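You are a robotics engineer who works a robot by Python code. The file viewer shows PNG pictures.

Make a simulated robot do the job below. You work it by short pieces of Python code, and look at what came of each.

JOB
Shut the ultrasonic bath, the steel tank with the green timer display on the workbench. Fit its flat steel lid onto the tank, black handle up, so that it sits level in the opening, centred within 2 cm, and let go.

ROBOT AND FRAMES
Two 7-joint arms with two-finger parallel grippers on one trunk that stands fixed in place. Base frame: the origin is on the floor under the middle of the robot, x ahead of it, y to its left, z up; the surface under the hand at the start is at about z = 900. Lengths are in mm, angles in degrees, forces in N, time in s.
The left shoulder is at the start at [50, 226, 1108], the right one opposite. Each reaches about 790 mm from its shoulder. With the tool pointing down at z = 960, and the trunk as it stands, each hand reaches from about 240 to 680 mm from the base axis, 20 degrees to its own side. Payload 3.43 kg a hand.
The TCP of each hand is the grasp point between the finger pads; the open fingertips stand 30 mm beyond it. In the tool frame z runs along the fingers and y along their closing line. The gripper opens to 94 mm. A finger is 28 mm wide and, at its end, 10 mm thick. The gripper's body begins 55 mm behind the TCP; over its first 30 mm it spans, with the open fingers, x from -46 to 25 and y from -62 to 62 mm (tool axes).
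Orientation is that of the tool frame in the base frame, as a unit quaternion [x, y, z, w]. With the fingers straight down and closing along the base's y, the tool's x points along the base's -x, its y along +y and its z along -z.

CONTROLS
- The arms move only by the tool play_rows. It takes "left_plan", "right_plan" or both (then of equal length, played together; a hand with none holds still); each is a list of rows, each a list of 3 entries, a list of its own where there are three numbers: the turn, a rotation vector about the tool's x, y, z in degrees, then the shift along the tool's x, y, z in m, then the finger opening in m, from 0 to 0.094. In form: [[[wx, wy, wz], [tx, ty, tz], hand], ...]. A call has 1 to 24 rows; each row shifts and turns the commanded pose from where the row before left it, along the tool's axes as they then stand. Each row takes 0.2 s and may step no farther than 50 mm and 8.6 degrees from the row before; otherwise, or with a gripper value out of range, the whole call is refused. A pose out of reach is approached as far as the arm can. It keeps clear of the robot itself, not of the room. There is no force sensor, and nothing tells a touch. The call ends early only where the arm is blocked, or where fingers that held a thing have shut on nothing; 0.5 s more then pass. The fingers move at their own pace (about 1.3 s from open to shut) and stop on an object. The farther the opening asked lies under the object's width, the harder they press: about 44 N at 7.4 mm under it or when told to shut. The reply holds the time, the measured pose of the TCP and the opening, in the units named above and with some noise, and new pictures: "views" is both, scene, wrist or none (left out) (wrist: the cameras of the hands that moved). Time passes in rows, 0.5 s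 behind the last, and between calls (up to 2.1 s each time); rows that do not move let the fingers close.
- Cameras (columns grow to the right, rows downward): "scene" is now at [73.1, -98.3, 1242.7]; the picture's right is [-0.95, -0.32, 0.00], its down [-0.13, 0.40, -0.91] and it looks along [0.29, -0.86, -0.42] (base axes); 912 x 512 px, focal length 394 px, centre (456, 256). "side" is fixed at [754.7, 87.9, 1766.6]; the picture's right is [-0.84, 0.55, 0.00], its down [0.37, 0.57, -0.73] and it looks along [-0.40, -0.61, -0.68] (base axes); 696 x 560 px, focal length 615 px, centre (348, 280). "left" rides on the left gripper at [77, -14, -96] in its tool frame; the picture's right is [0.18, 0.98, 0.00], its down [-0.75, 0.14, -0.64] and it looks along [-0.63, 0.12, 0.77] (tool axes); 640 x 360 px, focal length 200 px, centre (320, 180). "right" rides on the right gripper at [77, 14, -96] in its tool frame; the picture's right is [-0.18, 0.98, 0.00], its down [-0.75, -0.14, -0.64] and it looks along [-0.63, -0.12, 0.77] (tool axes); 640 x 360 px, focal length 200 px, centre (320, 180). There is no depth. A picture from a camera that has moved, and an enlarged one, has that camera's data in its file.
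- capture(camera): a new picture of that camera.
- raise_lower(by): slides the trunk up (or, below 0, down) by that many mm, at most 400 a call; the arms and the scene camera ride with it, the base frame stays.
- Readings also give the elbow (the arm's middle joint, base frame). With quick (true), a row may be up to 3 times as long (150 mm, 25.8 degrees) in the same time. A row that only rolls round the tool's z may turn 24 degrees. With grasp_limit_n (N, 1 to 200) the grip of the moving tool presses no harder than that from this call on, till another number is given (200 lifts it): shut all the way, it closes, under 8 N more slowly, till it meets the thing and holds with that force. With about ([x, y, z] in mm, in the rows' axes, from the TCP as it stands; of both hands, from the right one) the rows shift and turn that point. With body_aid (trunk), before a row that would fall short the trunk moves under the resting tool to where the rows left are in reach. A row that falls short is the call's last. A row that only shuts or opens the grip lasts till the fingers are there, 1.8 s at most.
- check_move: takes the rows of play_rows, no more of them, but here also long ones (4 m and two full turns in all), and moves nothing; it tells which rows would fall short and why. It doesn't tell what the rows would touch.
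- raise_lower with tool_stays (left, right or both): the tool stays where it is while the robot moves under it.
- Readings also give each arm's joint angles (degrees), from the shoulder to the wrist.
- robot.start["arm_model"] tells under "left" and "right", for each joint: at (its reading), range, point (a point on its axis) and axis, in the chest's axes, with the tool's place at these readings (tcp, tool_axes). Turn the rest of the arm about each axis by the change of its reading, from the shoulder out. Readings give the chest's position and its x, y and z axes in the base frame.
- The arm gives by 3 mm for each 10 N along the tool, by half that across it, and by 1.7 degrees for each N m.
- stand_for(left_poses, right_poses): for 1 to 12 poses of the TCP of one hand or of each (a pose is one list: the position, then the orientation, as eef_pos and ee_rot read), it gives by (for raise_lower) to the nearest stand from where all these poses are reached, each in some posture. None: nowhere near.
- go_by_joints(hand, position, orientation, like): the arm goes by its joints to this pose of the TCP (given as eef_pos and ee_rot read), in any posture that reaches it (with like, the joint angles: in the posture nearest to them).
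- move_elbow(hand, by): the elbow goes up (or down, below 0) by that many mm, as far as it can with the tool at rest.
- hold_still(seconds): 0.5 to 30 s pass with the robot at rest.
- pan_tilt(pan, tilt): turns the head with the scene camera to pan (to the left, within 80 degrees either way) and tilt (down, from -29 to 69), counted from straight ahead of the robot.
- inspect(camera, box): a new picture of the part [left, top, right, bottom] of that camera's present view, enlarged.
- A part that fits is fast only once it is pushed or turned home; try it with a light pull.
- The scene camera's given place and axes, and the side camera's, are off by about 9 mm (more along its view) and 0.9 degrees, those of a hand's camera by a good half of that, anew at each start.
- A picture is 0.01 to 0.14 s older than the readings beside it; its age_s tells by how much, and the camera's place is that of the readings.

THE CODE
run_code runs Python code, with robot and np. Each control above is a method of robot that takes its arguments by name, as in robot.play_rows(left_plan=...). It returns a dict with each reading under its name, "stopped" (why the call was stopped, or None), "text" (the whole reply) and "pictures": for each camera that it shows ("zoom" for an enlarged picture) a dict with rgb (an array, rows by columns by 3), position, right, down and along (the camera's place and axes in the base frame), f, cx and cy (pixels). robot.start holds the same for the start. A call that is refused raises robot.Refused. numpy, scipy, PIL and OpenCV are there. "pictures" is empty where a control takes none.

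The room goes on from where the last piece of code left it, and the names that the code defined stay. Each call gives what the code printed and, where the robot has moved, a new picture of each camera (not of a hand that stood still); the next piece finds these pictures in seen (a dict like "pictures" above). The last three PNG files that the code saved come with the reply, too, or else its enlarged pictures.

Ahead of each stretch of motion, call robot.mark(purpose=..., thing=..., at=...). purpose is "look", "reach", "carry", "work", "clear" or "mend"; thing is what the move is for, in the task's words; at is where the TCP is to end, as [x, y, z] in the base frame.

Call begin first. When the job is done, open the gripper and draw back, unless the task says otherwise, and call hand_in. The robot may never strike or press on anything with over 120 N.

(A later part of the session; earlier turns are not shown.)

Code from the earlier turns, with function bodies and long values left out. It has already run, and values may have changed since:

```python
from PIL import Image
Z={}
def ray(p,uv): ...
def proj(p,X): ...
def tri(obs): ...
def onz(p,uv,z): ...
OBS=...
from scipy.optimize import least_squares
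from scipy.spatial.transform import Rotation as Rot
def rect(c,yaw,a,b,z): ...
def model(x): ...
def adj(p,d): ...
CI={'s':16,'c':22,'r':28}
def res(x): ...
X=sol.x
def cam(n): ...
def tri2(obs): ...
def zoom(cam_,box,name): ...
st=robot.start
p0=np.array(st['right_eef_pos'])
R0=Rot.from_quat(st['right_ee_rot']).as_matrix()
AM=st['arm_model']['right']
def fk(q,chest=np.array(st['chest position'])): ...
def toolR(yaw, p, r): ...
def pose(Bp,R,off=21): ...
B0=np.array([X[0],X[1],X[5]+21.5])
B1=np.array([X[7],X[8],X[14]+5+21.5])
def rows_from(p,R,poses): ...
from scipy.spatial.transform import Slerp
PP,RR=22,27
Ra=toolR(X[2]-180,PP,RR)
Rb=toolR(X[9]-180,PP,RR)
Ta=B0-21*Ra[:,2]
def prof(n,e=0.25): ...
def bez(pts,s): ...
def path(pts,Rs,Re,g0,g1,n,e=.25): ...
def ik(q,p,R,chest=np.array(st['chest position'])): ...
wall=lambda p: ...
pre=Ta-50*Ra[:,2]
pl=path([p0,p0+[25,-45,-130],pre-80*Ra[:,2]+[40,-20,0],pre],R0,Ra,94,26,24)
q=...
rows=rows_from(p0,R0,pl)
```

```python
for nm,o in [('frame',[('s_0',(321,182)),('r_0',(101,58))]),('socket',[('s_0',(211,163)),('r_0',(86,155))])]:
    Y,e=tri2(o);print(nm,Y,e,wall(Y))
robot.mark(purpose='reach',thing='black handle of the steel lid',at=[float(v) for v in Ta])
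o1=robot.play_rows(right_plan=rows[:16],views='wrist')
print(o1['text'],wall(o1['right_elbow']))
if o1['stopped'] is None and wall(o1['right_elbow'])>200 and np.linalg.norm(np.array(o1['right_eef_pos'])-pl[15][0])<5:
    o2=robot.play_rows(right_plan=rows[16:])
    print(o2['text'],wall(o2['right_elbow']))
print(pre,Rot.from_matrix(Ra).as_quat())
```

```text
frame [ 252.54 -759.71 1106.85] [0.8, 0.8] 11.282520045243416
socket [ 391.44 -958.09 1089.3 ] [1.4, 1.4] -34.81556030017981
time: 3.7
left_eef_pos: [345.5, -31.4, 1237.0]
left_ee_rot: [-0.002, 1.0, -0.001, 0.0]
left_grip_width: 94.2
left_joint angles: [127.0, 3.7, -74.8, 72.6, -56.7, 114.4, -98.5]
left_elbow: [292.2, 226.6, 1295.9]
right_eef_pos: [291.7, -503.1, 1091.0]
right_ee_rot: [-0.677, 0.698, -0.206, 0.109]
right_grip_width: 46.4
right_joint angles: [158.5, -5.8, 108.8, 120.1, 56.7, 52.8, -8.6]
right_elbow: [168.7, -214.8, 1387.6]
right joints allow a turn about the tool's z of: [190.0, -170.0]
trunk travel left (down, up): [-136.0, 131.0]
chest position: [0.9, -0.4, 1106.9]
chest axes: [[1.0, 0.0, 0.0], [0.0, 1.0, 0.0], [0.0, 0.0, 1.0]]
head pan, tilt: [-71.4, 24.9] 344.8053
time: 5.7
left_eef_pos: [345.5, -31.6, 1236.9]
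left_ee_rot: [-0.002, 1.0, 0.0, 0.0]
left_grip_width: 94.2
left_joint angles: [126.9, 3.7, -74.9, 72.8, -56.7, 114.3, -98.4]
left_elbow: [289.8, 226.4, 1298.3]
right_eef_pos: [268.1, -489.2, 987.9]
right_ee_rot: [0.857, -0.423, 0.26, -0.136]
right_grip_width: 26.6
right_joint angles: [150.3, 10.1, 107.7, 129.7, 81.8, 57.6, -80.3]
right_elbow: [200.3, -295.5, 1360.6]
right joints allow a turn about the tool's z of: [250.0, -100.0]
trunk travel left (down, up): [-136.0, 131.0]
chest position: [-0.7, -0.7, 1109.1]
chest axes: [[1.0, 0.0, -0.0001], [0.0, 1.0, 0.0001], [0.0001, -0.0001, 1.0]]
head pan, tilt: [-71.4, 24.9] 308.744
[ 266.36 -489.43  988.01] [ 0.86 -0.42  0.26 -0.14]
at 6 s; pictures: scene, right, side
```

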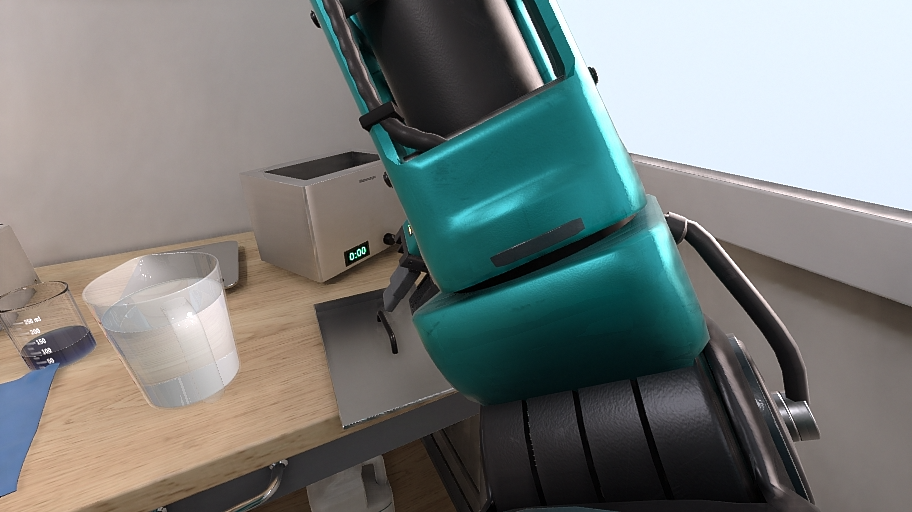

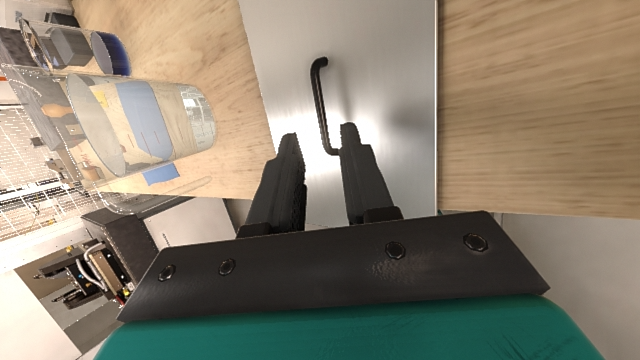

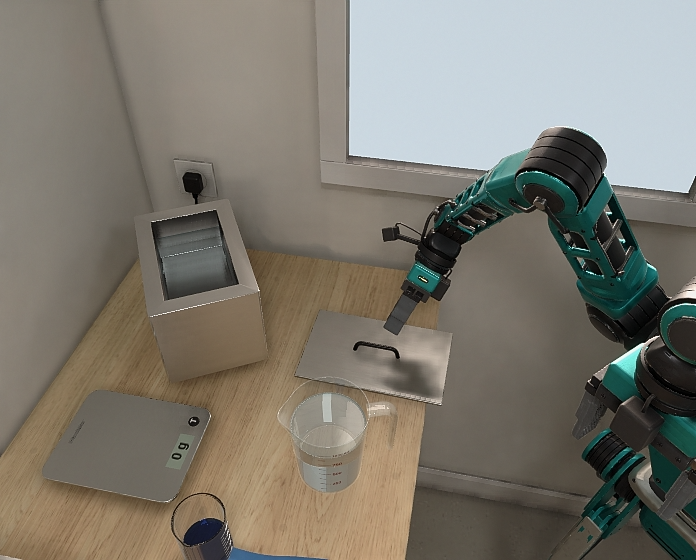

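```python
Z['r_1']=o1['pictures']['right'];Z['r_2']=seen['right'];Z['c_2']=seen['scene']
zoom('right',[250,45,390,175],'r_2z')
zoom('side',[345,295,430,370],'s_2z')
zoom('scene',[355,270,435,360],'c_2z')
for n in ('r_2z','s_2z','c_2z'): print(n,{a:b for a,b in Z[n].items() if a!='rgb'})
```

```text
r_2z {'position': array([ 242.9, -559.6, 1086.3]), 'right': array([-0.74, -0.45, -0.5 ]), 'down': array([-0.65,  0.68,  0.34]), 'along': array([ 0.19,  0.58, -0.79]), 'f': 553.3, 'cx': 320.0, 'cy': 373.8, 'age_s': 0.02}
s_2z {'position': array([ 754.7,   87.9, 1766.6]), 'right': array([-0.84,  0.55,  0.  ]), 'down': array([ 0.37,  0.57, -0.73]), 'along': array([-0.4 , -0.61, -0.68]), 'f': 4591.4, 'cx': 53.1, 'cy': -112.0, 'age_s': 0.048}
c_2z {'position': array([  73.2,  -98.4, 1243. ]), 'right': array([-0.95, -0.32,  0.  ]), 'down': array([-0.13,  0.4 , -0.91]), 'along': array([ 0.29, -0.86, -0.42]), 'f': 2242.5, 'cx': 803.0, 'cy': -79.6, 'age_s': 0.029}
at 6 s; pictures: r_2z.png, s_2z.png, c_2z.png
```

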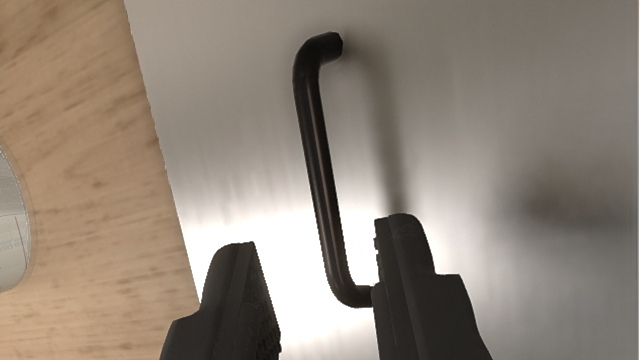

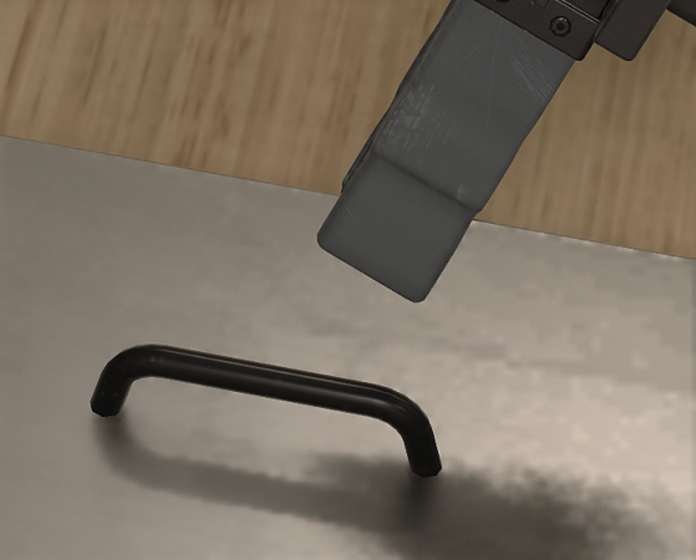

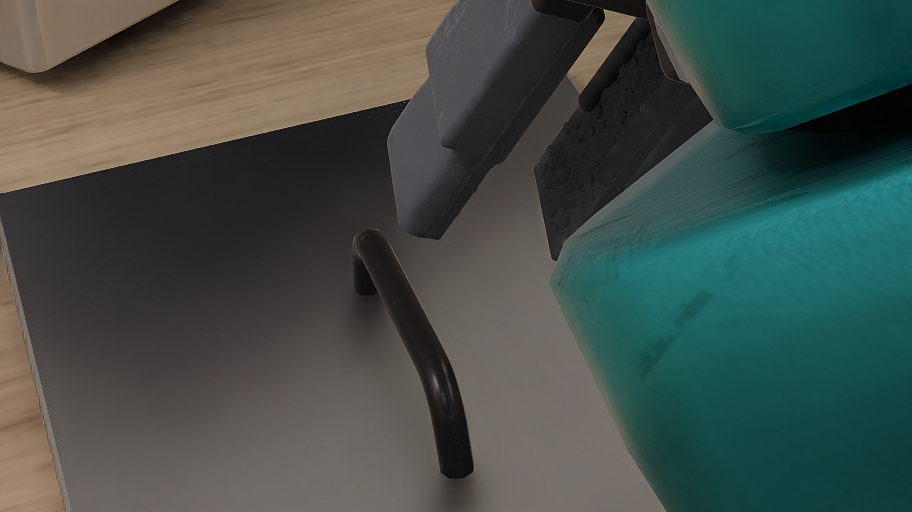

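```python
Image.fromarray(Z['r_1']['rgb']).resize((1280,720),Image.BICUBIC).save('r_1.png')
Image.fromarray(Z['r_2']['rgb']).resize((1280,720),Image.BICUBIC).save('r_2.png')
M=model(X)
for n in ('r_1','r_2','r_2z','s_2z','c_2z'):
    print(n,{k:proj(cam(n),M[k]).round(1) for k in M if k[0] in 'LH'})
p2=np.array(o2['right_eef_pos']);R2=Rot.from_quat(o2['right_ee_rot']).as_matrix()
for y in (-13.3,13.3,-23.3):
    for x in (13,-13):
        Q=p2+R2@np.array([x,y,30]);print(x,y,[proj(cam(n),Q).round(0) for n in ('r_2z','s_2z','c_2z')])
```

```text
r_1 {'L_TL': array([338.2, -41. ]), 'L_BL': array([277.4,  91.3]), 'L_BR': array([393.3, 201.8]), 'L_TR': array([511.6, 138.2]), 'H_far': array([350.9,  89.1]), 'H_near': array([393.7, 131.2])}
r_2 {'L_TL': array([ 425. , -146.7]), 'L_BL': array([234.8,  -2.1]), 'L_BR': array([292.5, 227.2]), 'L_TR': array([430.2, 251.3]), 'H_far': array([322.8,  75.6]), 'H_near': array([336.4, 161.8])}
r_2z {'L_TL': array([ 610.8, -530.9]), 'L_BL': array([  84. , -130.4]), 'L_BR': array([243.9, 504.6]), 'L_TR': array([625.1, 571.3]), 'H_far': array([327.7,  84.8]), 'H_near': array([365.3, 323.4])}
s_2z {'L_TL': array([-156.7,  108. ]), 'L_BL': array([-344.5,  596. ]), 'L_BR': array([751.9, 813.9]), 'L_TR': array([835.4, 285.2]), 'H_far': array([105.3, 405.5]), 'H_near': array([426.4, 465.9])}
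c_2z {'L_TL': array([559.6,  66.6]), 'L_BL': array([ -5.3, 195.8]), 'L_BR': array([161.9, 889.7]), 'L_TR': array([961.3, 612.5]), 'H_far': array([368.7, 289.3]), 'H_near': array([457.7, 471.8])}
13 -13.3 [array([249., 248.]), array([290., 236.]), array([413., 143.])]
-13 -13.3 [array([274., 333.]), array([386., 293.]), array([427., 231.])]
13 13.3 [array([356., 230.]), array([308., 200.]), array([515., 164.])]
-13 13.3 [array([370., 318.]), array([401., 255.]), array([532., 250.])]
13 -23.3 [array([210., 255.]), array([283., 250.]), array([374., 135.])]
-13 -23.3 [array([239., 338.]), array([379., 307.]), array([386., 224.])]
at 6 s; pictures: r_1.png, r_2.png
```

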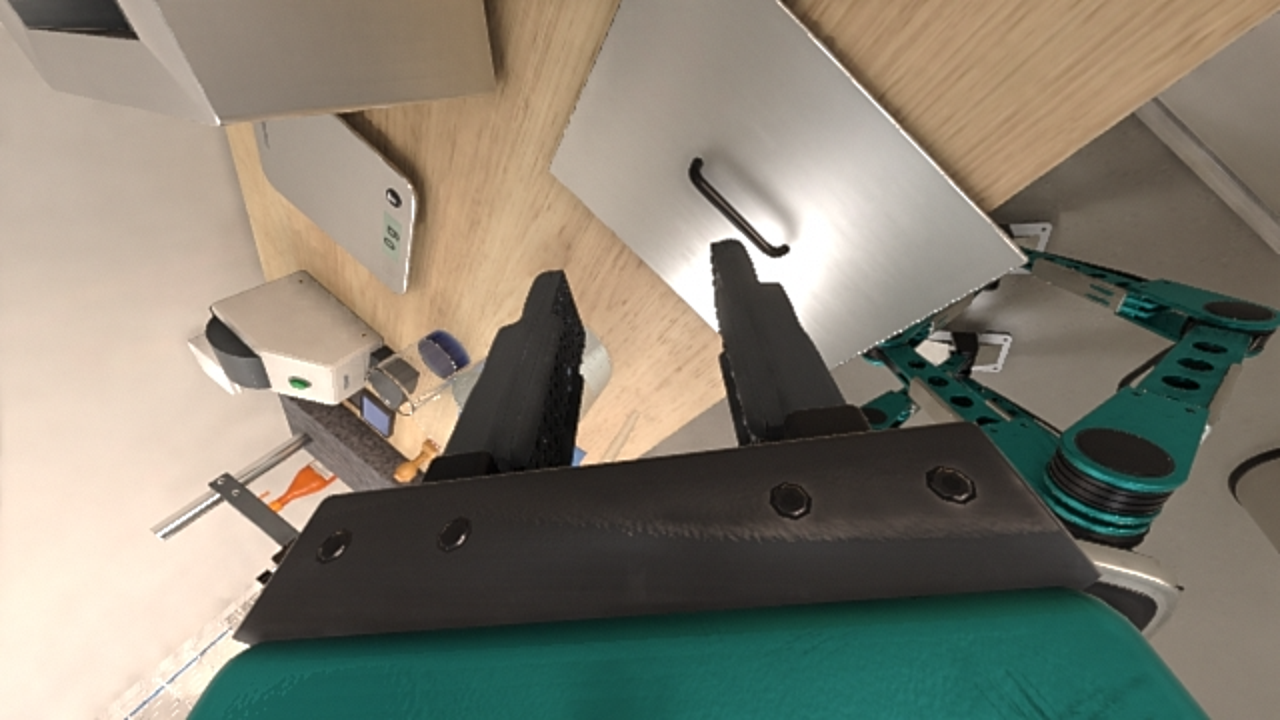

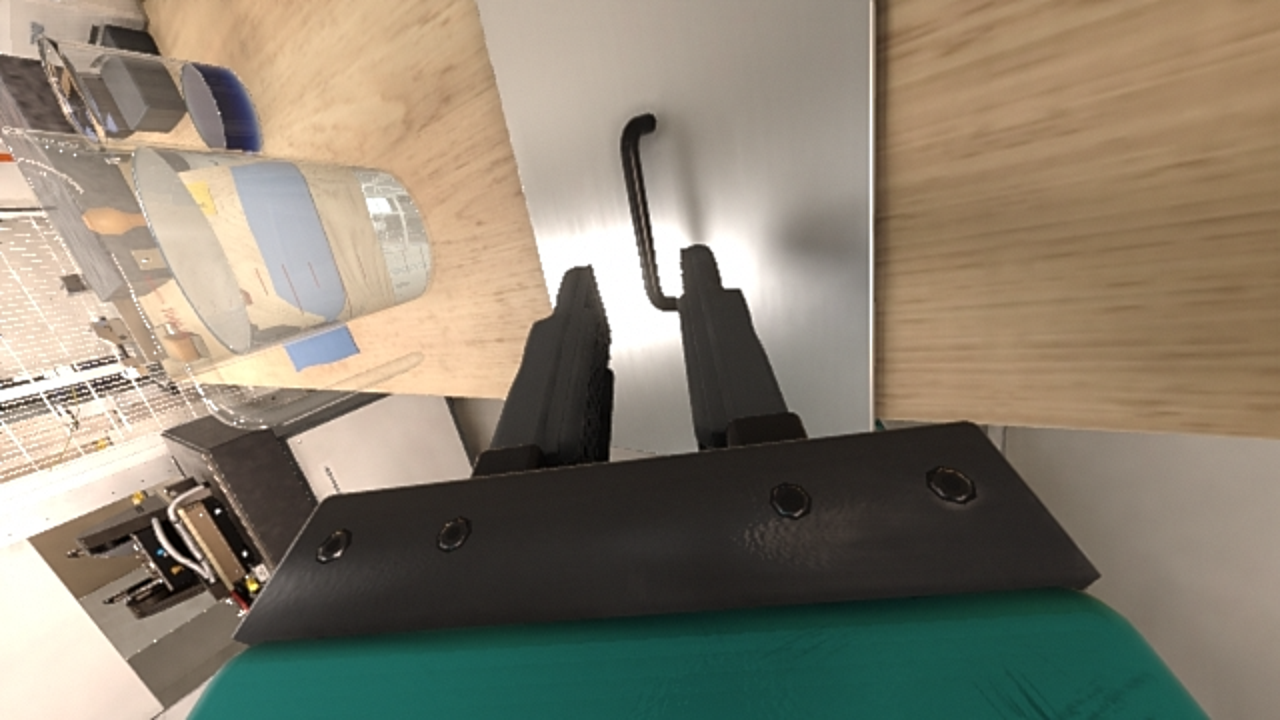

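```python
print({k:(2*proj(cam('r_1'),M[k])).round(0) for k in M if k[0] in 'IOB'})
OBS['L_BL'].append(('r_1',(275.5,85)));OBS['L_TR'].append(('r_1',(514,130.5)))
OBS['H_far']+=[('r_1',(349,81)),('r_2z',(333,44)),('s_2z',(106,405)),('c_2z',(367,288))]
OBS['H_near']+=[('r_1',(392.5,124.5)),('s_2z',(426,465)),('c_2z',(457,468))]
OBS['O1'].append(('r_1',(109.5,62.5)));OBS['B1'].append(('r_1',(248,46)));OBS['I1'].append(('r_1',(69.5,20)));OBS['I2'].append(('r_1',(15,14.5)))
def tp(o): return (np.array(o['right_eef_pos'],float),Rot.from_quat(o['right_ee_rot']).as_matrix(),o['right_grip_width'])
TP=[tp(st),tp(o1),tp(o2)]
FO=[(0,'r_f1',(396,57),1,-1,0),(0,'r_f1',(437,141),-1,-1,0),(0,'r_f2',(192,40),1,1,0),(0,'r_f2',(188,143),-1,1,0),
(0,'s_g',(196,345),-1,-1,0),(0,'s_g',(270,315),1,-1,0),(0,'s_g',(390,505),-1,1,0),
(1,'r_1',(281.5,134.5),1,-1,0),(1,'r_1',(355.5,121.5),1,1,0),
(2,'r_2z',(254,241),1,-1,0),(2,'r_2z',(375,219),1,1,0),(2,'c_2z',(440,239),-1,-1,0),(2,'c_2z',(534,168),1,1,0),(2,'c_2z',(552,261),-1,1,0),
(2,'s_2z',(315,242),1,-1,4),(2,'s_2z',(421,305),-1,-1,4)]
LO=[('r_2z',(307,100),'G1','G2'),('r_2z',(332,250),'G1','G2'),('s_h',(345,222),'G1','G2'),('c_h',(440,195),'G1','G2'),('c_2z',(403,300),'G1','G2'),
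('r_2',(435,10),'L_TL','L_TR'),('r_2',(435,200),'L_TL','L_TR'),('r_2z',(124,0),'L_BL','L_BR'),('r_2z',(193,300),'L_BL','L_BR')]
F0={'s':614.9,'c':394.2,'r':199.8}
def model2(x):
    M=model(x);M['G1']=M['H_far']+[0,0,x[34]];M['G2']=M['H_near']+[0,0,x[34]];return M
def sig(n,Q,mm=.6):
    p=Z[n];return np.hypot(.45*p['f']/F0[n[0]],mm*p['f']/((Q-p['position'])@p['along']))
def res2(x,lab=None):
    M=model2(x);r=[];C={}
    def c(n):
        if n not in C:C[n]=adj(Z[n],x[CI[n[0]]:CI[n[0]]+6])
        return C[n]
    def add(v,l):
        r.extend(v)
        if lab is not None and np.abs(v).max()>1.8: lab.append((l,np.round(v,1)))
    for k,o in OBS.items():
        for n,uv in o: add((proj(c(n),M[k])-uv)/sig(n,M[k],2 if k[0] in 'OB' else .7),(k,n))
    for i,n,uv,sx,sy,ex in FO:
        p,R,g=TP[i];Q=p+R@np.array([sx*x[35],sy*(g/2+x[36]+ex),x[37]])
        add((proj(c(n),Q)-uv)/sig(n,Q,.7),('F',i,n,sx,sy))
    for n,uv,a,b in LO:
        A,B=proj(c(n),M[a]),proj(c(n),M[b]);d=(B-A)/np.linalg.norm(B-A);w=uv-A
        add([(d[0]*w[1]-d[1]*w[0])/sig(n,(M[a]+M[b])/2)],(n,a,b))
    for cc,s in (('s',1),('c',1),('r',.6)):
        add(x[CI[cc]:CI[cc]+6]/(s*np.array([5,5,8,.55,.55,.55])),cc)
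    add((x[35:38]-[13.5,1.5,30])/[1,1.5,1],'fing')
    return np.array(r)
sol=least_squares(res2,np.r_[X[:34],21.5,13.5,1.5,30],loss='soft_l1',f_scale=2);X=sol.x
cov=np.linalg.inv(sol.jac.T@sol.jac)
print(X[:16],'\n',np.sqrt(np.diag(cov))[:16]);print(X[16:34].reshape(3,6),X[34:]);print(sol.cost,len(sol.fun))
lab=[];res2(X,lab);print(*lab,sep='\n')
```

```text
{'I1': array([164.,  67.]), 'I2': array([49., 51.]), 'I3': array([ -959., -1402.]), 'I4': array([-1503., -2897.]), 'O1': array([238., 145.]), 'O2': array([ 68., 105.]), 'O3': array([-1269., -1759.]), 'O4': array([ -5722., -11289.]), 'B1': array([505., 109.]), 'B2': array([351.,  88.])}
[ 312.63 -493.97  133.07  129.27   82.66  907.15   39.86  535.4  -736.16
   75.69  106.13   58.78  132.43   86.39 1081.68  912.94] 
 [0.54 0.35 0.2  0.48 0.42 0.98 0.36 1.18 1.08 0.23 0.54 0.45 0.79 0.7
 1.11 1.74]
[[-1.59 -2.35  1.85 -0.18  0.03 -0.09]
 [-0.04  0.88  6.89 -0.54 -0.34  1.01]
 [-1.61  0.5   8.57 -0.71  0.11  0.08]] [21.18 13.46  0.93 29.33]
25.82244107811787 168
(('I1', 'r_1'), array([2. , 0.4]))
(('r_2z', 'L_BL', 'L_BR'), array([2.6]))
('c', array([-0. ,  0.2,  0.9, -1. , -0.6,  1.8]))
('r', array([-0.5,  0.2,  1.8, -2.2,  0.3,  0.3]))
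at 6 s; pictures: none, as the robot has not moved
```

```python
PP,RR=24,29
B0=np.array([X[0],X[1],X[5]+X[34]]);B1=np.array([X[7],X[8],X[14]+5+X[34]])
Ra=toolR(X[2]-180,PP,RR);Rb=toolR(X[9]-180,PP,RR)
Ta=B0-22*Ra[:,2]-0.7*Ra[:,1];Tb=B1-21*Rb[:,2]
print('wrist dist',np.linalg.norm(Tb-190*Rb[:,2]-[50,-225.6,1232]))
pl=path([p2,Ta-25*Ra[:,2],Ta],R2,Ra,18,18,7,.35)
rows=rows_from(p2,R2,pl)
ck=robot.check_move(right_plan=rows_from(p2,R2,pl+[(Ta+[0,0,90],Ra,18),(Tb+[0,0,40-125],Rb,18),(Tb-[0,0,125],Rb,18)]))['text'];print(ck)
if 'every row' in ck:
    robot.mark(purpose='reach',thing='black handle of the steel lid',at=[float(v) for v in Ta])
    o3=robot.play_rows(right_plan=rows);print(o3['text'],Ta)
    zoom('right',[250,45,390,185],'r_3z')
    zoom('side',[335,305,420,380],'s_3z')
    zoom('scene',[350,280,430,370],'c_3z')
```

```text
wrist dist 581.8406698786414
every row is in reach
time: 7.5
left_eef_pos: [345.5, -31.3, 1237.0]
left_ee_rot: [-0.002, 1.0, -0.001, 0.0]
left_grip_width: 94.2
left_joint angles: [126.9, 3.7, -74.9, 72.8, -56.7, 114.3, -98.4]
left_elbow: [289.8, 226.4, 1298.3]
right_eef_pos: [300.4, -492.8, 947.3]
right_ee_rot: [0.849, -0.421, 0.286, -0.144]
right_grip_width: 17.9
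right_joint angles: [146.6, 17.0, 116.4, 127.6, 93.8, 53.7, -88.4]
right_elbow: [215.7, -332.8, 1342.6]
right joints allow a turn about the tool's z of: [260.0, -80.0]
trunk travel left (down, up): [-136.0, 131.0]
chest position: [-0.8, -0.6, 1109.1]
chest axes: [[1.0, 0.0, 0.0], [0.0, 1.0, -0.0001], [0.0, 0.0001, 1.0]]
head pan, tilt: [-71.4, 24.9] [ 299.85 -493.67  946.25]
at 7 s; pictures: scene, right, side, r_3z.png, s_3z.png, c_3z.png
```

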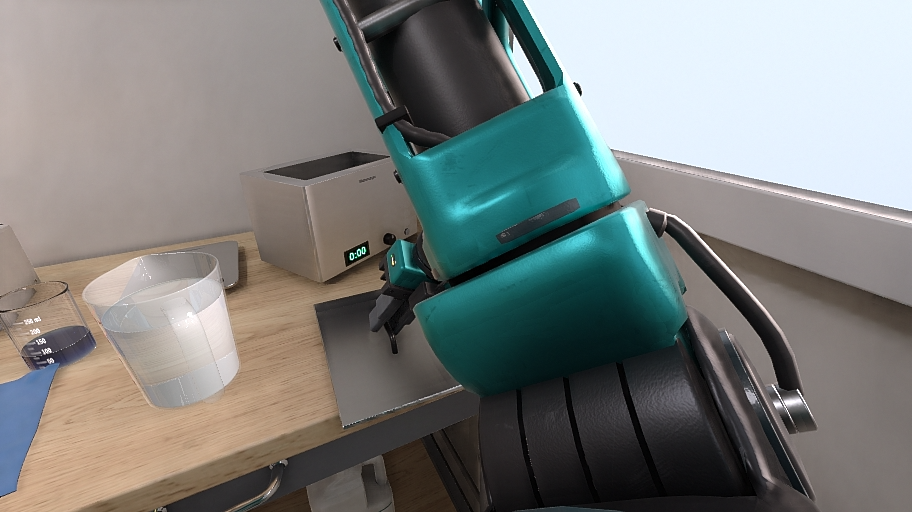

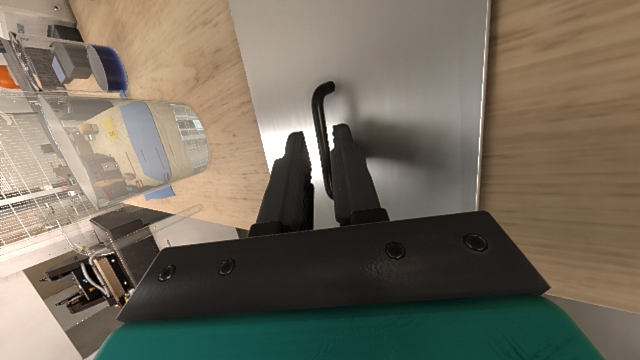

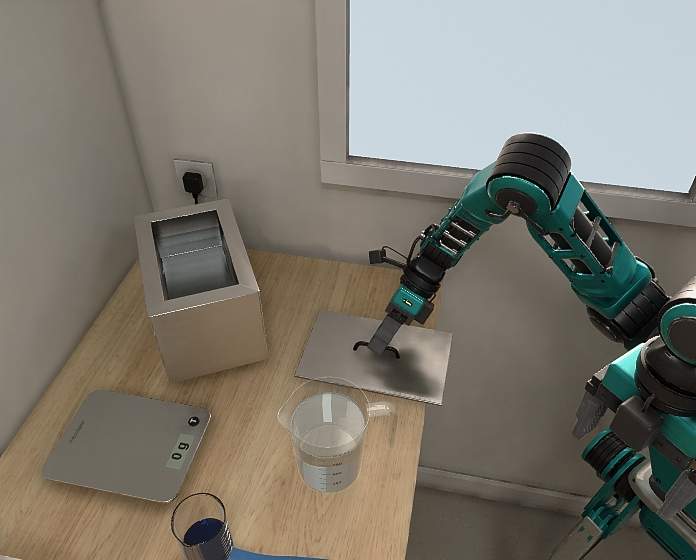

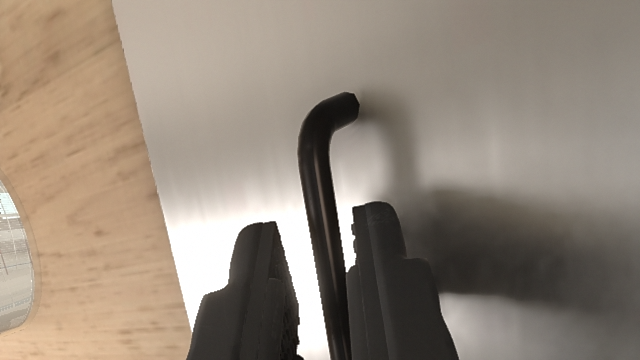

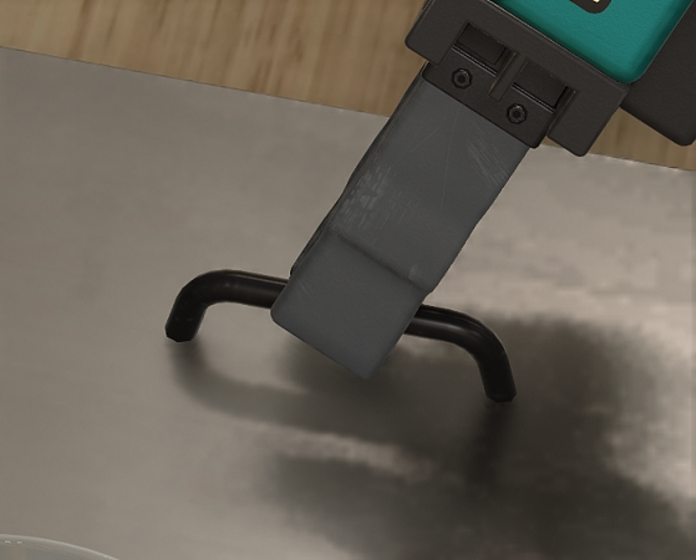

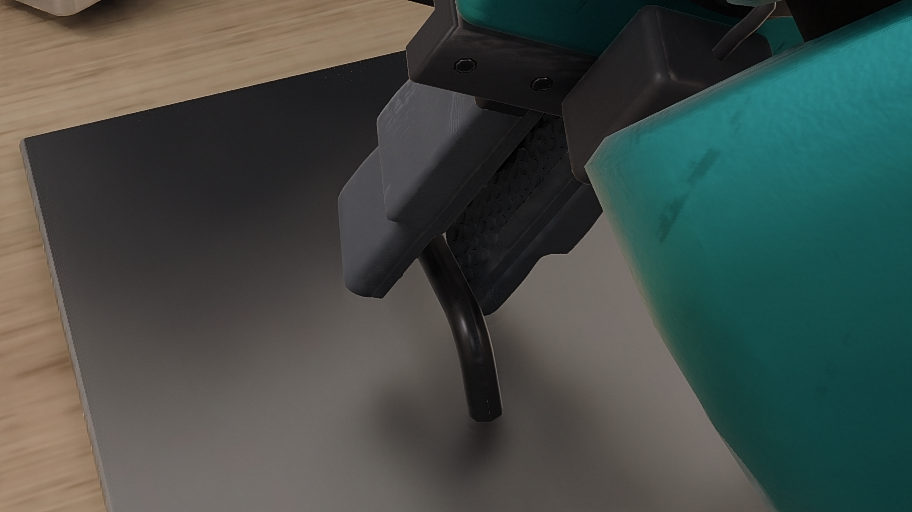

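```python
Z['r_3']=seen['right'];TP.append(tp(o3))
OBS['H_far'].append(('r_3z',(348,107)))
FO+=[(3,'r_3z',(275,221),1,-1,0),(3,'r_3z',(352,207),1,1,0),(3,'c_3z',(382,298),-1,-1,0),(3,'s_3z',(269,315),1,-1,4),(3,'s_3z',(368,380),-1,-1,4)]
LO+=[('r_3z',(317,190),'G1','G2'),('r_3z',(328,270),'G1','G2'),('r_3z',(111,0),'L_BL','L_BR'),('r_3z',(190,325),'L_BL','L_BR')]
sol=least_squares(res2,X,loss='soft_l1',f_scale=2);X=sol.x
print(X[:16],X[34:],sol.cost)
B0=np.array([X[0],X[1],X[5]+X[34]])
p3,R3,_=TP[3];d=R3.T@(B0-p3);print('bar in tool',d)
mv=np.array([d[0],d[1],d[2]-20.0]);print(mv)
assert np.linalg.norm(mv)<6
robot.mark(purpose='reach',thing='black handle of the steel lid',at=[float(v) for v in p3+R3@mv])
o4=robot.play_rows(right_plan=[[[0,0,0],[float(v) for v in mv/2000],0.013],[[0,0,0],[float(v) for v in mv/2000],0.0],[[0,0,0],[0,0,0],0.0],[[0,0,0],[0,0,0],0.0]])
print(o4['text'])
zoom('right',[250,45,390,185],'r_4z')
zoom('side',[280,290,470,420],'s_4z')
zoom('scene',[290,265,490,440],'c_4z')
```

```text
[ 312.63 -493.91  133.07  129.15   82.69  907.72   39.82  535.23 -736.15
   75.69  106.15   58.77  132.44   86.38 1082.    913.4 ] [21.55 13.45  0.79 28.83] 30.872081947567153
bar in tool [ 0.22  1.69 21.75]
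[0.22 1.69 1.75]
time: 8.3
left_eef_pos: [345.3, -31.3, 1237.0]
left_ee_rot: [-0.002, 1.0, -0.001, 0.0]
left_grip_width: 94.2
left_joint angles: [126.9, 3.7, -74.9, 72.8, -56.7, 114.3, -98.4]
left_elbow: [289.8, 226.4, 1298.3]
right_eef_pos: [299.0, -492.8, 945.8]
right_ee_rot: [0.849, -0.421, 0.286, -0.144]
right_grip_width: 6.9
right_joint angles: [146.4, 17.4, 116.5, 127.3, 94.0, 53.8, -88.6]
right_elbow: [213.0, -332.3, 1339.7]
right joints allow a turn about the tool's z of: [260.0, -80.0]
trunk travel left (down, up): [-136.0, 131.0]
chest position: [-0.9, -0.5, 1109.1]
chest axes: [[1.0, 0.0, 0.0001], [0.0, 1.0, -0.0002], [-0.0001, 0.0002, 1.0]]
head pan, tilt: [-71.4, 24.9]
at 8 s; pictures: scene, right, side, r_4z.png, s_4z.png, c_4z.png
```

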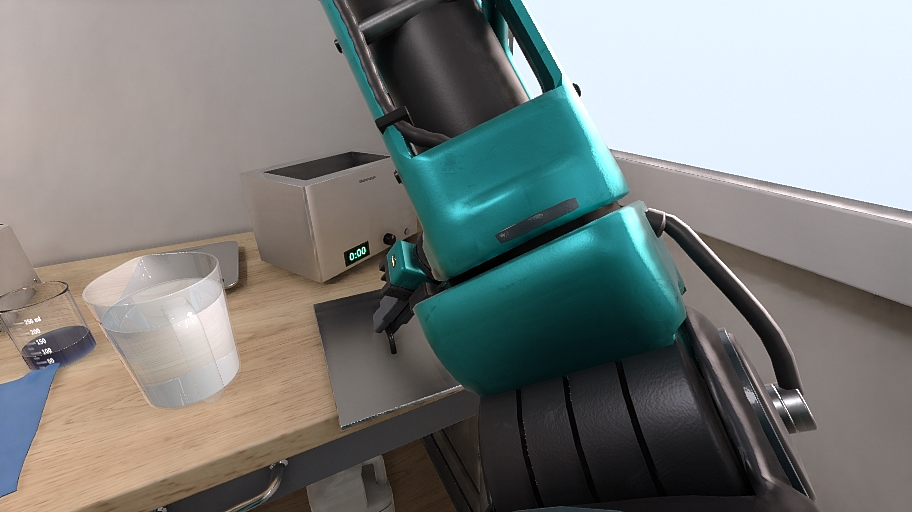

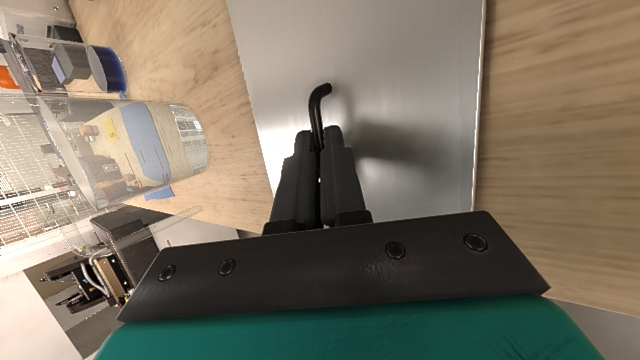

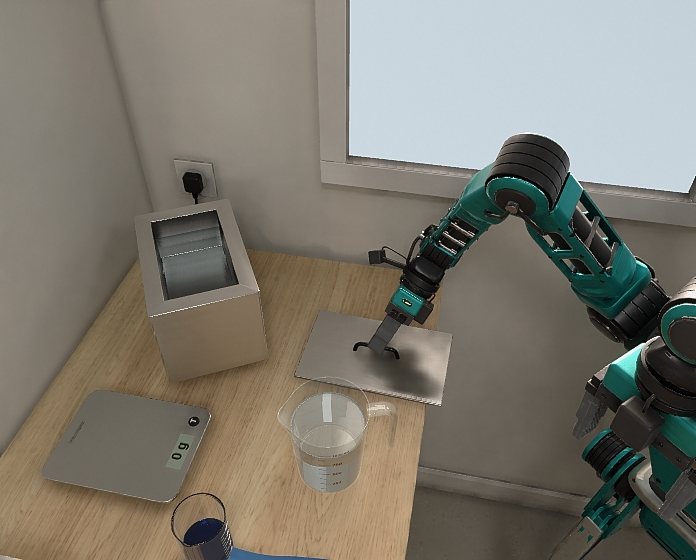

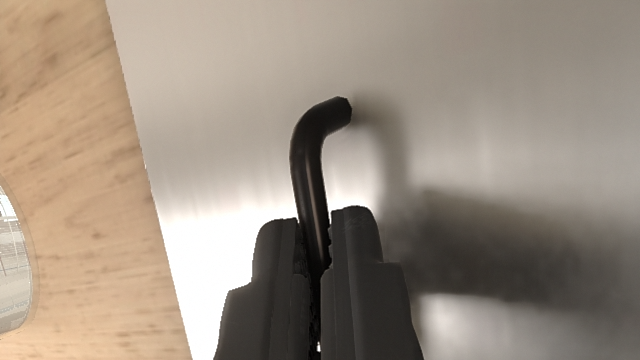

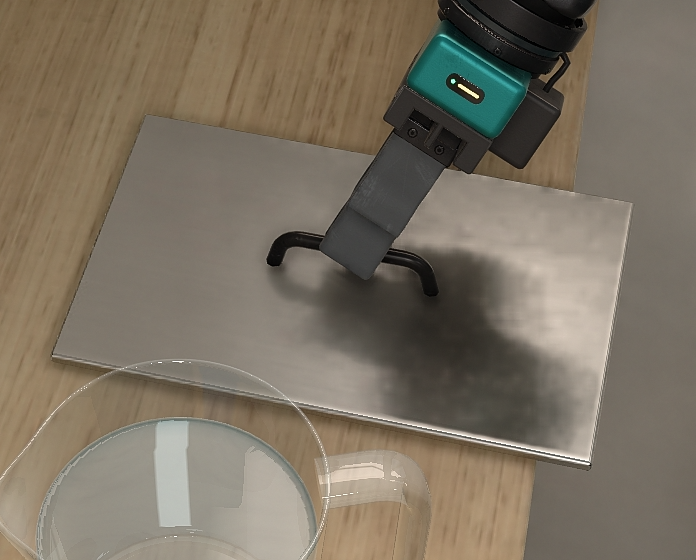

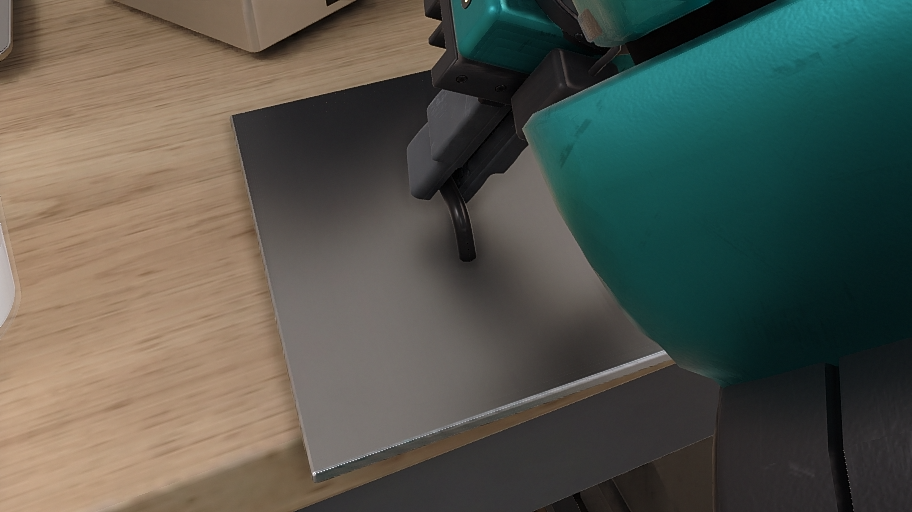

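```python
Z['r_4']=seen['right'];p4,R4,_=tp(o4)
robot.mark(purpose='carry',thing='flat steel lid',at=[float(v) for v in p4+[0,0,125]])
o5=robot.raise_lower(by=125)
print(o5['text'])
```

```text
time: 10.4
left_eef_pos: [346.7, -33.3, 1360.7]
left_ee_rot: [-0.002, 1.0, 0.0, 0.0]
left_grip_width: 94.2
left_joint angles: [126.9, 3.7, -75.0, 72.8, -56.7, 114.2, -98.4]
left_elbow: [290.2, 224.9, 1421.6]
right_eef_pos: [300.1, -494.3, 1068.1]
right_ee_rot: [0.849, -0.422, 0.284, -0.144]
right_grip_width: 6.9
right_joint angles: [146.5, 17.7, 116.7, 127.2, 93.9, 53.3, -88.7]
right_elbow: [216.0, -335.2, 1468.3]
trunk travel left (down, up): [-261.0, 6.0]
chest position: [0.5, -0.8, 1232.9]
chest axes: [[1.0, 0.0, -0.0002], [0.0, 1.0, 0.0002], [0.0002, -0.0002, 1.0]]
head pan, tilt: [-71.4, 24.9]
at 10 s; pictures: scene, right, left, side
```

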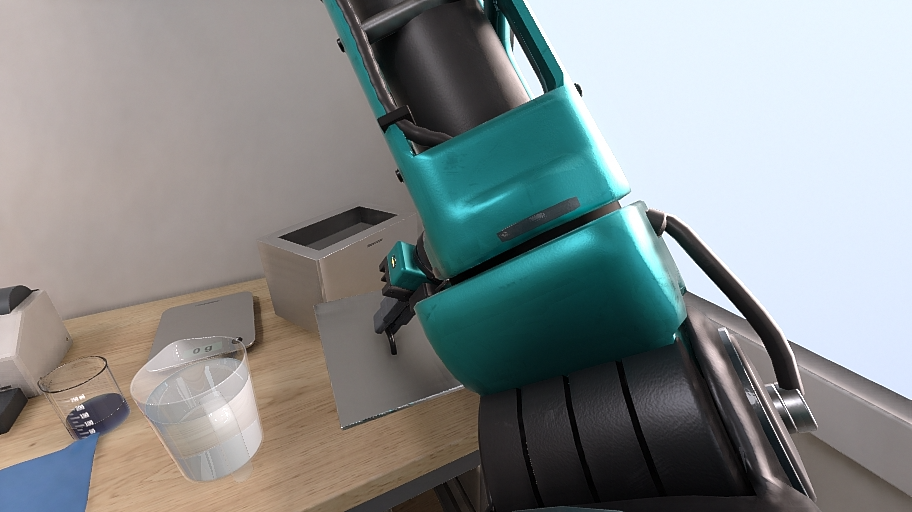

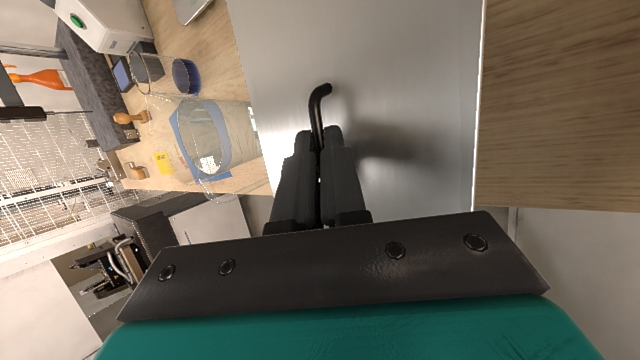

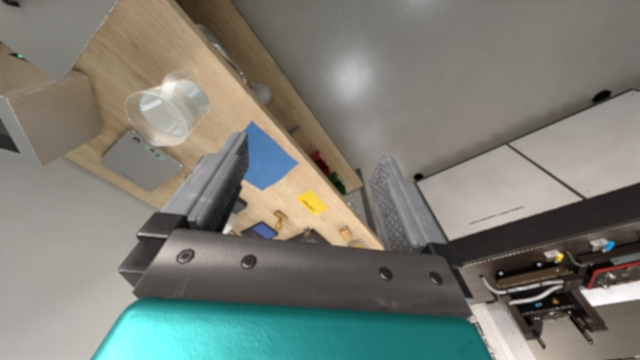

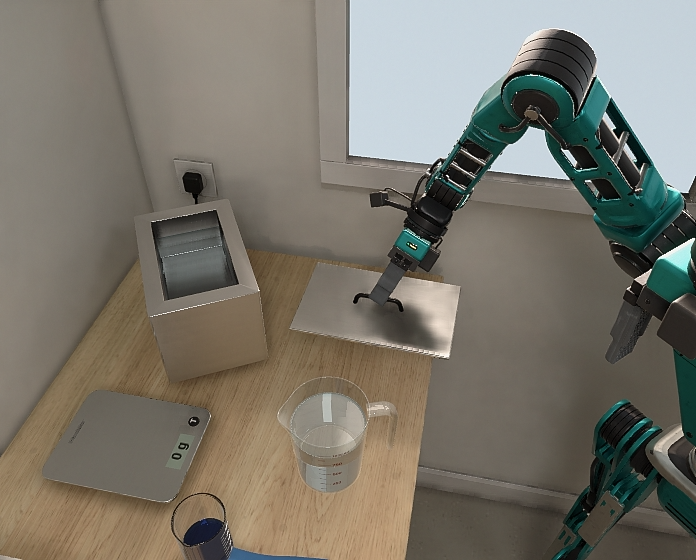

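```python
Z['r_5']=seen['right'];p5,R5,_=tp(o5)
zoom('side',[280,245,470,375],'s_5z')
zoom('scene',[290,265,490,440],'c_5z')
zoom('scene',[245,190,425,290],'c_5t')
M=model2(X);print({k:proj(cam('c_5t'),M[k]).round(0) for k in M if k[0] in 'IO'})
```

```text
{'I1': array([375., 310.]), 'I2': array([164., 243.]), 'I3': array([578.,  86.]), 'I4': array([777., 129.]), 'O1': array([366., 357.]), 'O2': array([ 55., 252.]), 'O3': array([576.,  61.]), 'O4': array([867., 122.])}
at 10 s; pictures: s_5z.png, c_5z.png, c_5t.png
```

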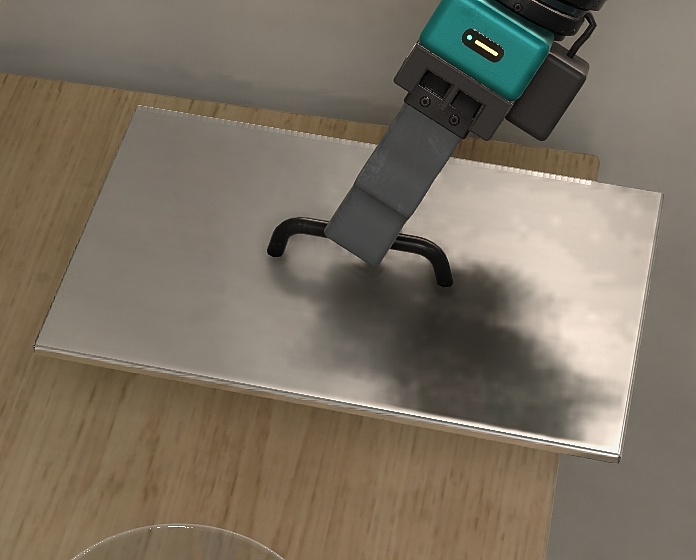

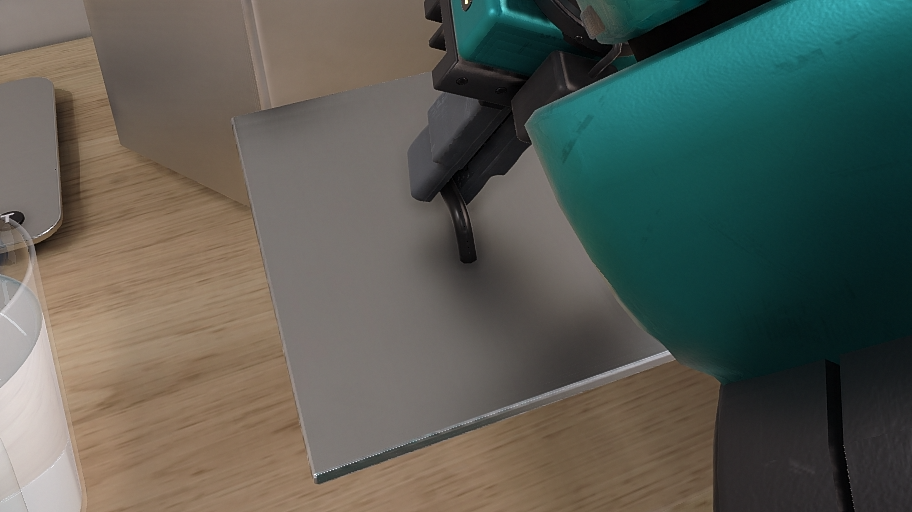

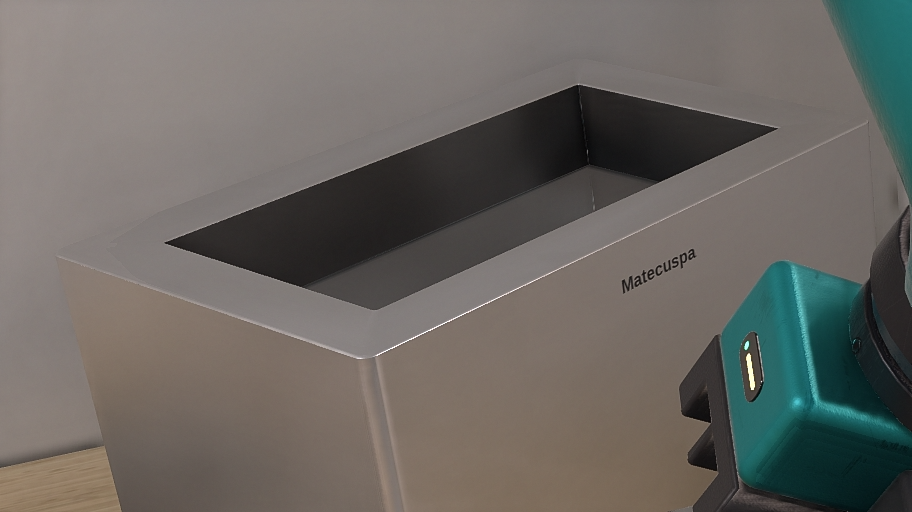

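```python
la,lb,hh=X[3],X[4],X[6]
LM={'TL':(-la,lb,0),'BL':(-la,-lb,0),'BR':(la,-lb,0),'TR':(la,lb,0),'Hf':(-hh,0,0),'Hn':(hh,0,0)}
def fitlid(obs,c0,yaw0):
    def f(v):
        R=Rot.from_euler('ZYX',v[3:],degrees=True).as_matrix();r=[]
        for k,n,uv in obs:
            Q=v[:3]+R@np.array(LM[k]);r+=list((proj(cam(n),Q)-uv)/sig(n,Q,.5))
        return r
    s=least_squares(f,np.r_[c0,yaw0,0,0]);print('lid',s.x,'sd',np.sqrt(np.diag(np.linalg.inv(s.jac.T@s.jac))),'maxres',np.abs(s.fun).max().round(1))
    return s.x[:3],Rot.from_euler('ZYX',s.x[3:],degrees=True).as_matrix()
c5,L5=fitlid([('TL','s_5z',(137,105)),('TR','s_5z',(663,193)),('BR','s_5z',(620,455)),('BL','s_5z',(35,344)),('Hf','s_5z',(274,251)),('Hn','s_5z',(445,281)),
('BL','c_5z',(233,118)),('BR','c_5z',(316,475)),('Hn','c_5z',(468,258))],[312,-494,1030],133)
cin=R5.T@(c5-p5);Lin=R5.T@L5;print(cin)
LT=Rot.from_euler('Z',X[9],degrees=True).as_matrix();CT=np.array([X[7],X[8],X[14]])
Rh=LT@Lin.T;ph=CT+[0,0,30]-Rh@cin
pl=path([p5,p5+[0,0,135],p5+[30,-30,130],ph+[-30,30,70],ph],R5,Rh,0,0,18)
gx,gy=np.meshgrid(np.linspace(-la,la,40),np.linspace(-lb,lb,30));G=np.c_[gx.ravel(),gy.ravel(),np.full(gx.size,-10)]
q=o5['right_joint angles'];ch=np.array(o5['chest position'])
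for p,R,g in pl:
    W=p+R@cin+G@(R@Lin).T;Lc=(W-CT)@LT
    dd=np.linalg.norm(np.maximum(0,np.c_[np.abs(Lc[:,0])-X[12],np.abs(Lc[:,1])-X[13],Lc[:,2]]),axis=1).min()
    q=ik(q,p,R,ch);pts=fk(q,ch)[2]
    print(p.round(0),'tank',dd.round(0),'wall',wall(W.T).min().round(0),q.round(0),round(wall(pts[3])))
rows=rows_from(p5,R5,pl)
print(max(np.linalg.norm(r[0]) for r in rows),max(np.linalg.norm(r[1]) for r in rows))
print(robot.check_move(right_plan=rows)['text'])
```

```text
lid [ 313.79 -493.84 1030.65  132.88    0.15    0.15] sd [0.33 0.45 0.54 0.16 0.22 0.36] maxres 0.7
[-7.26  9.16 38.13]
[ 300. -494. 1073.] tank 54.0 wall 154.0 [147.  17. 116. 128.  94.  53. -88.] 293
[ 300. -495. 1087.] tank 51.0 wall 149.0 [148.  14. 115. 128.  93.  53. -84.] 301
[ 302. -496. 1109.] tank 45.0 wall 143.0 [150.  10. 114. 129.  91.  53. -77.] 312
[ 306. -500. 1135.] tank 34.0 wall 135.0 [151.   5. 112. 128.  88.  53. -69.] 327
[ 316. -510. 1159.] tank 35.0 wall 127.0 [151.   2. 111. 125.  85.  53. -59.] 341
[ 332. -526. 1176.] tank 47.0 wall 119.0 [149.   1. 110. 121.  84.  53. -50.] 351
[ 350. -545. 1187.] tank 57.0 wall 111.0 [147.   1. 110. 115.  83.  52. -42.] 358
[ 369. -565. 1192.] tank 63.0 wall 104.0 [143.   2. 110. 109.  82.  51. -34.] 364
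[ 389. -585. 1196.] tank 66.0 wall 98.0 [140.   3. 110. 103.  82.  50. -27.] 368
[ 409. -605. 1197.] tank 67.0 wall 92.0 [136.   5. 110.  97.  81.  49. -18.] 371
[ 429. -625. 1196.] tank 67.0 wall 87.0 [132.   7. 110.  90.  80.  49. -10.] 373
[ 449. -645. 1194.] tank 64.0 wall 83.0 [128.   9. 109.  82.  79.  49.  -1.] 372
[ 468. -665. 1190.] tank 60.0 wall 79.0 [123.  12. 108.  74.  77.  49.   9.] 369
[ 488. -685. 1184.] tank 54.0 wall 76.0 [118.  15. 106.  64.  75.  50.  20.] 362
[ 505. -703. 1174.] tank 45.0 wall 74.0 [113.  19. 105.  53.  73.  51.  30.] 349
[ 518. -716. 1163.] tank 34.0 wall 72.0 [108.  23. 103.  44.  72.  52.  40.] 335
[ 525. -723. 1154.] tank 24.0 wall 72.0 [105.  26. 103.  38.  71.  53.  46.] 324
[ 527. -725. 1149.] tank 20.0 wall 72.0 [104.  27. 102.  36.  71.  53.  48.] 320
3.8747119347243513 0.0283095908479902
every row is in reach
at 10 s; pictures: scene, side
```

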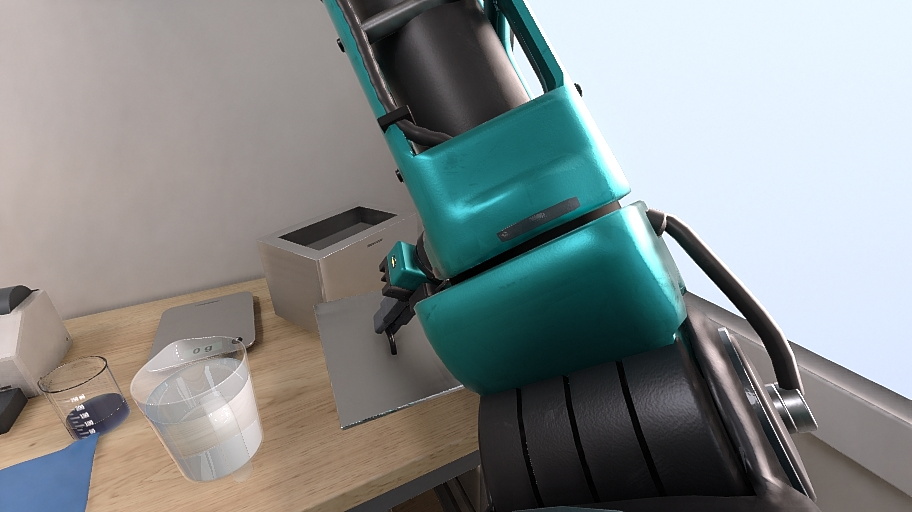

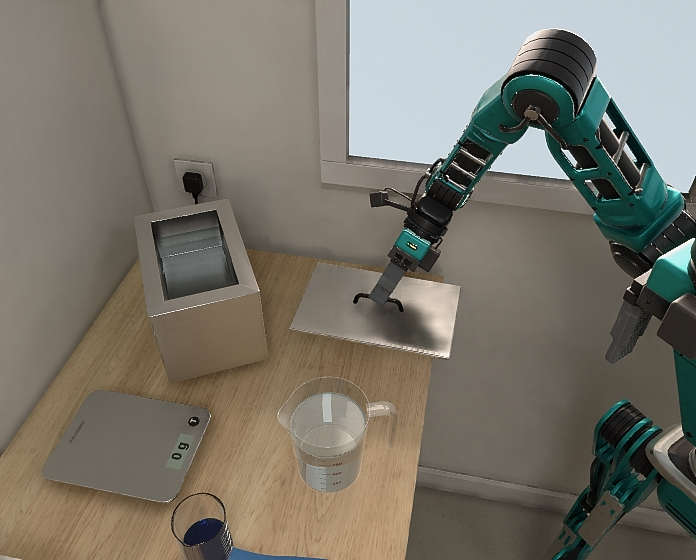

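```python
robot.mark(purpose='carry',thing='flat steel lid onto the tank',at=[float(v) for v in ph-[0,0,25]])
o6=robot.play_rows(right_plan=rows);print(o6['text'],ph)
p6,R6,_=tp(o6)
zoom('side',[110,160,310,370],'s_6z')
zoom('scene',[245,175,425,275],'c_6z')
for n in ('s_6z','c_6z'): print(n,{k:proj(cam(n),p6+R6@(cin+Lin@np.array(v))).round(0) for k,v in LM.items()})
```

```text
time: 15.2
left_eef_pos: [346.4, -33.1, 1361.1]
left_ee_rot: [-0.002, 1.0, 0.0, 0.0]
left_grip_width: 94.2
left_joint angles: [127.0, 3.8, -75.0, 72.9, -56.6, 114.3, -98.4]
left_elbow: [290.2, 224.9, 1421.6]
right_eef_pos: [526.8, -725.8, 1150.1]
right_ee_rot: [-0.54, 0.779, -0.318, -0.008]
right_grip_width: 6.9
right_joint angles: [104.0, 27.2, 101.4, 34.7, 71.3, 53.3, 48.9]
right_elbow: [306.6, -379.2, 1292.5]
right joints allow a turn about the tool's z of: [120.0, -230.0]
trunk travel left (down, up): [-261.0, 6.0]
chest position: [0.5, -0.8, 1233.0]
chest axes: [[1.0, 0.0, -0.0002], [0.0, 1.0, 0.0002], [0.0002, -0.0002, 1.0]]
head pan, tilt: [-71.4, 24.9] [ 527.31 -724.96 1149.45]
s_6z {'TL': array([387.,  71.]), 'BL': array([143., 115.]), 'BR': array([177., 371.]), 'TR': array([465., 308.]), 'Hf': array([285., 169.]), 'Hn': array([302., 244.])}
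c_6z {'TL': array([853., 130.]), 'BL': array([573.,  76.]), 'BR': array([ 52., 247.]), 'TR': array([351., 340.]), 'Hf': array([556., 157.]), 'Hn': array([400., 214.])}
at 15 s; pictures: scene, right, side, s_6z.png, c_6z.png
```

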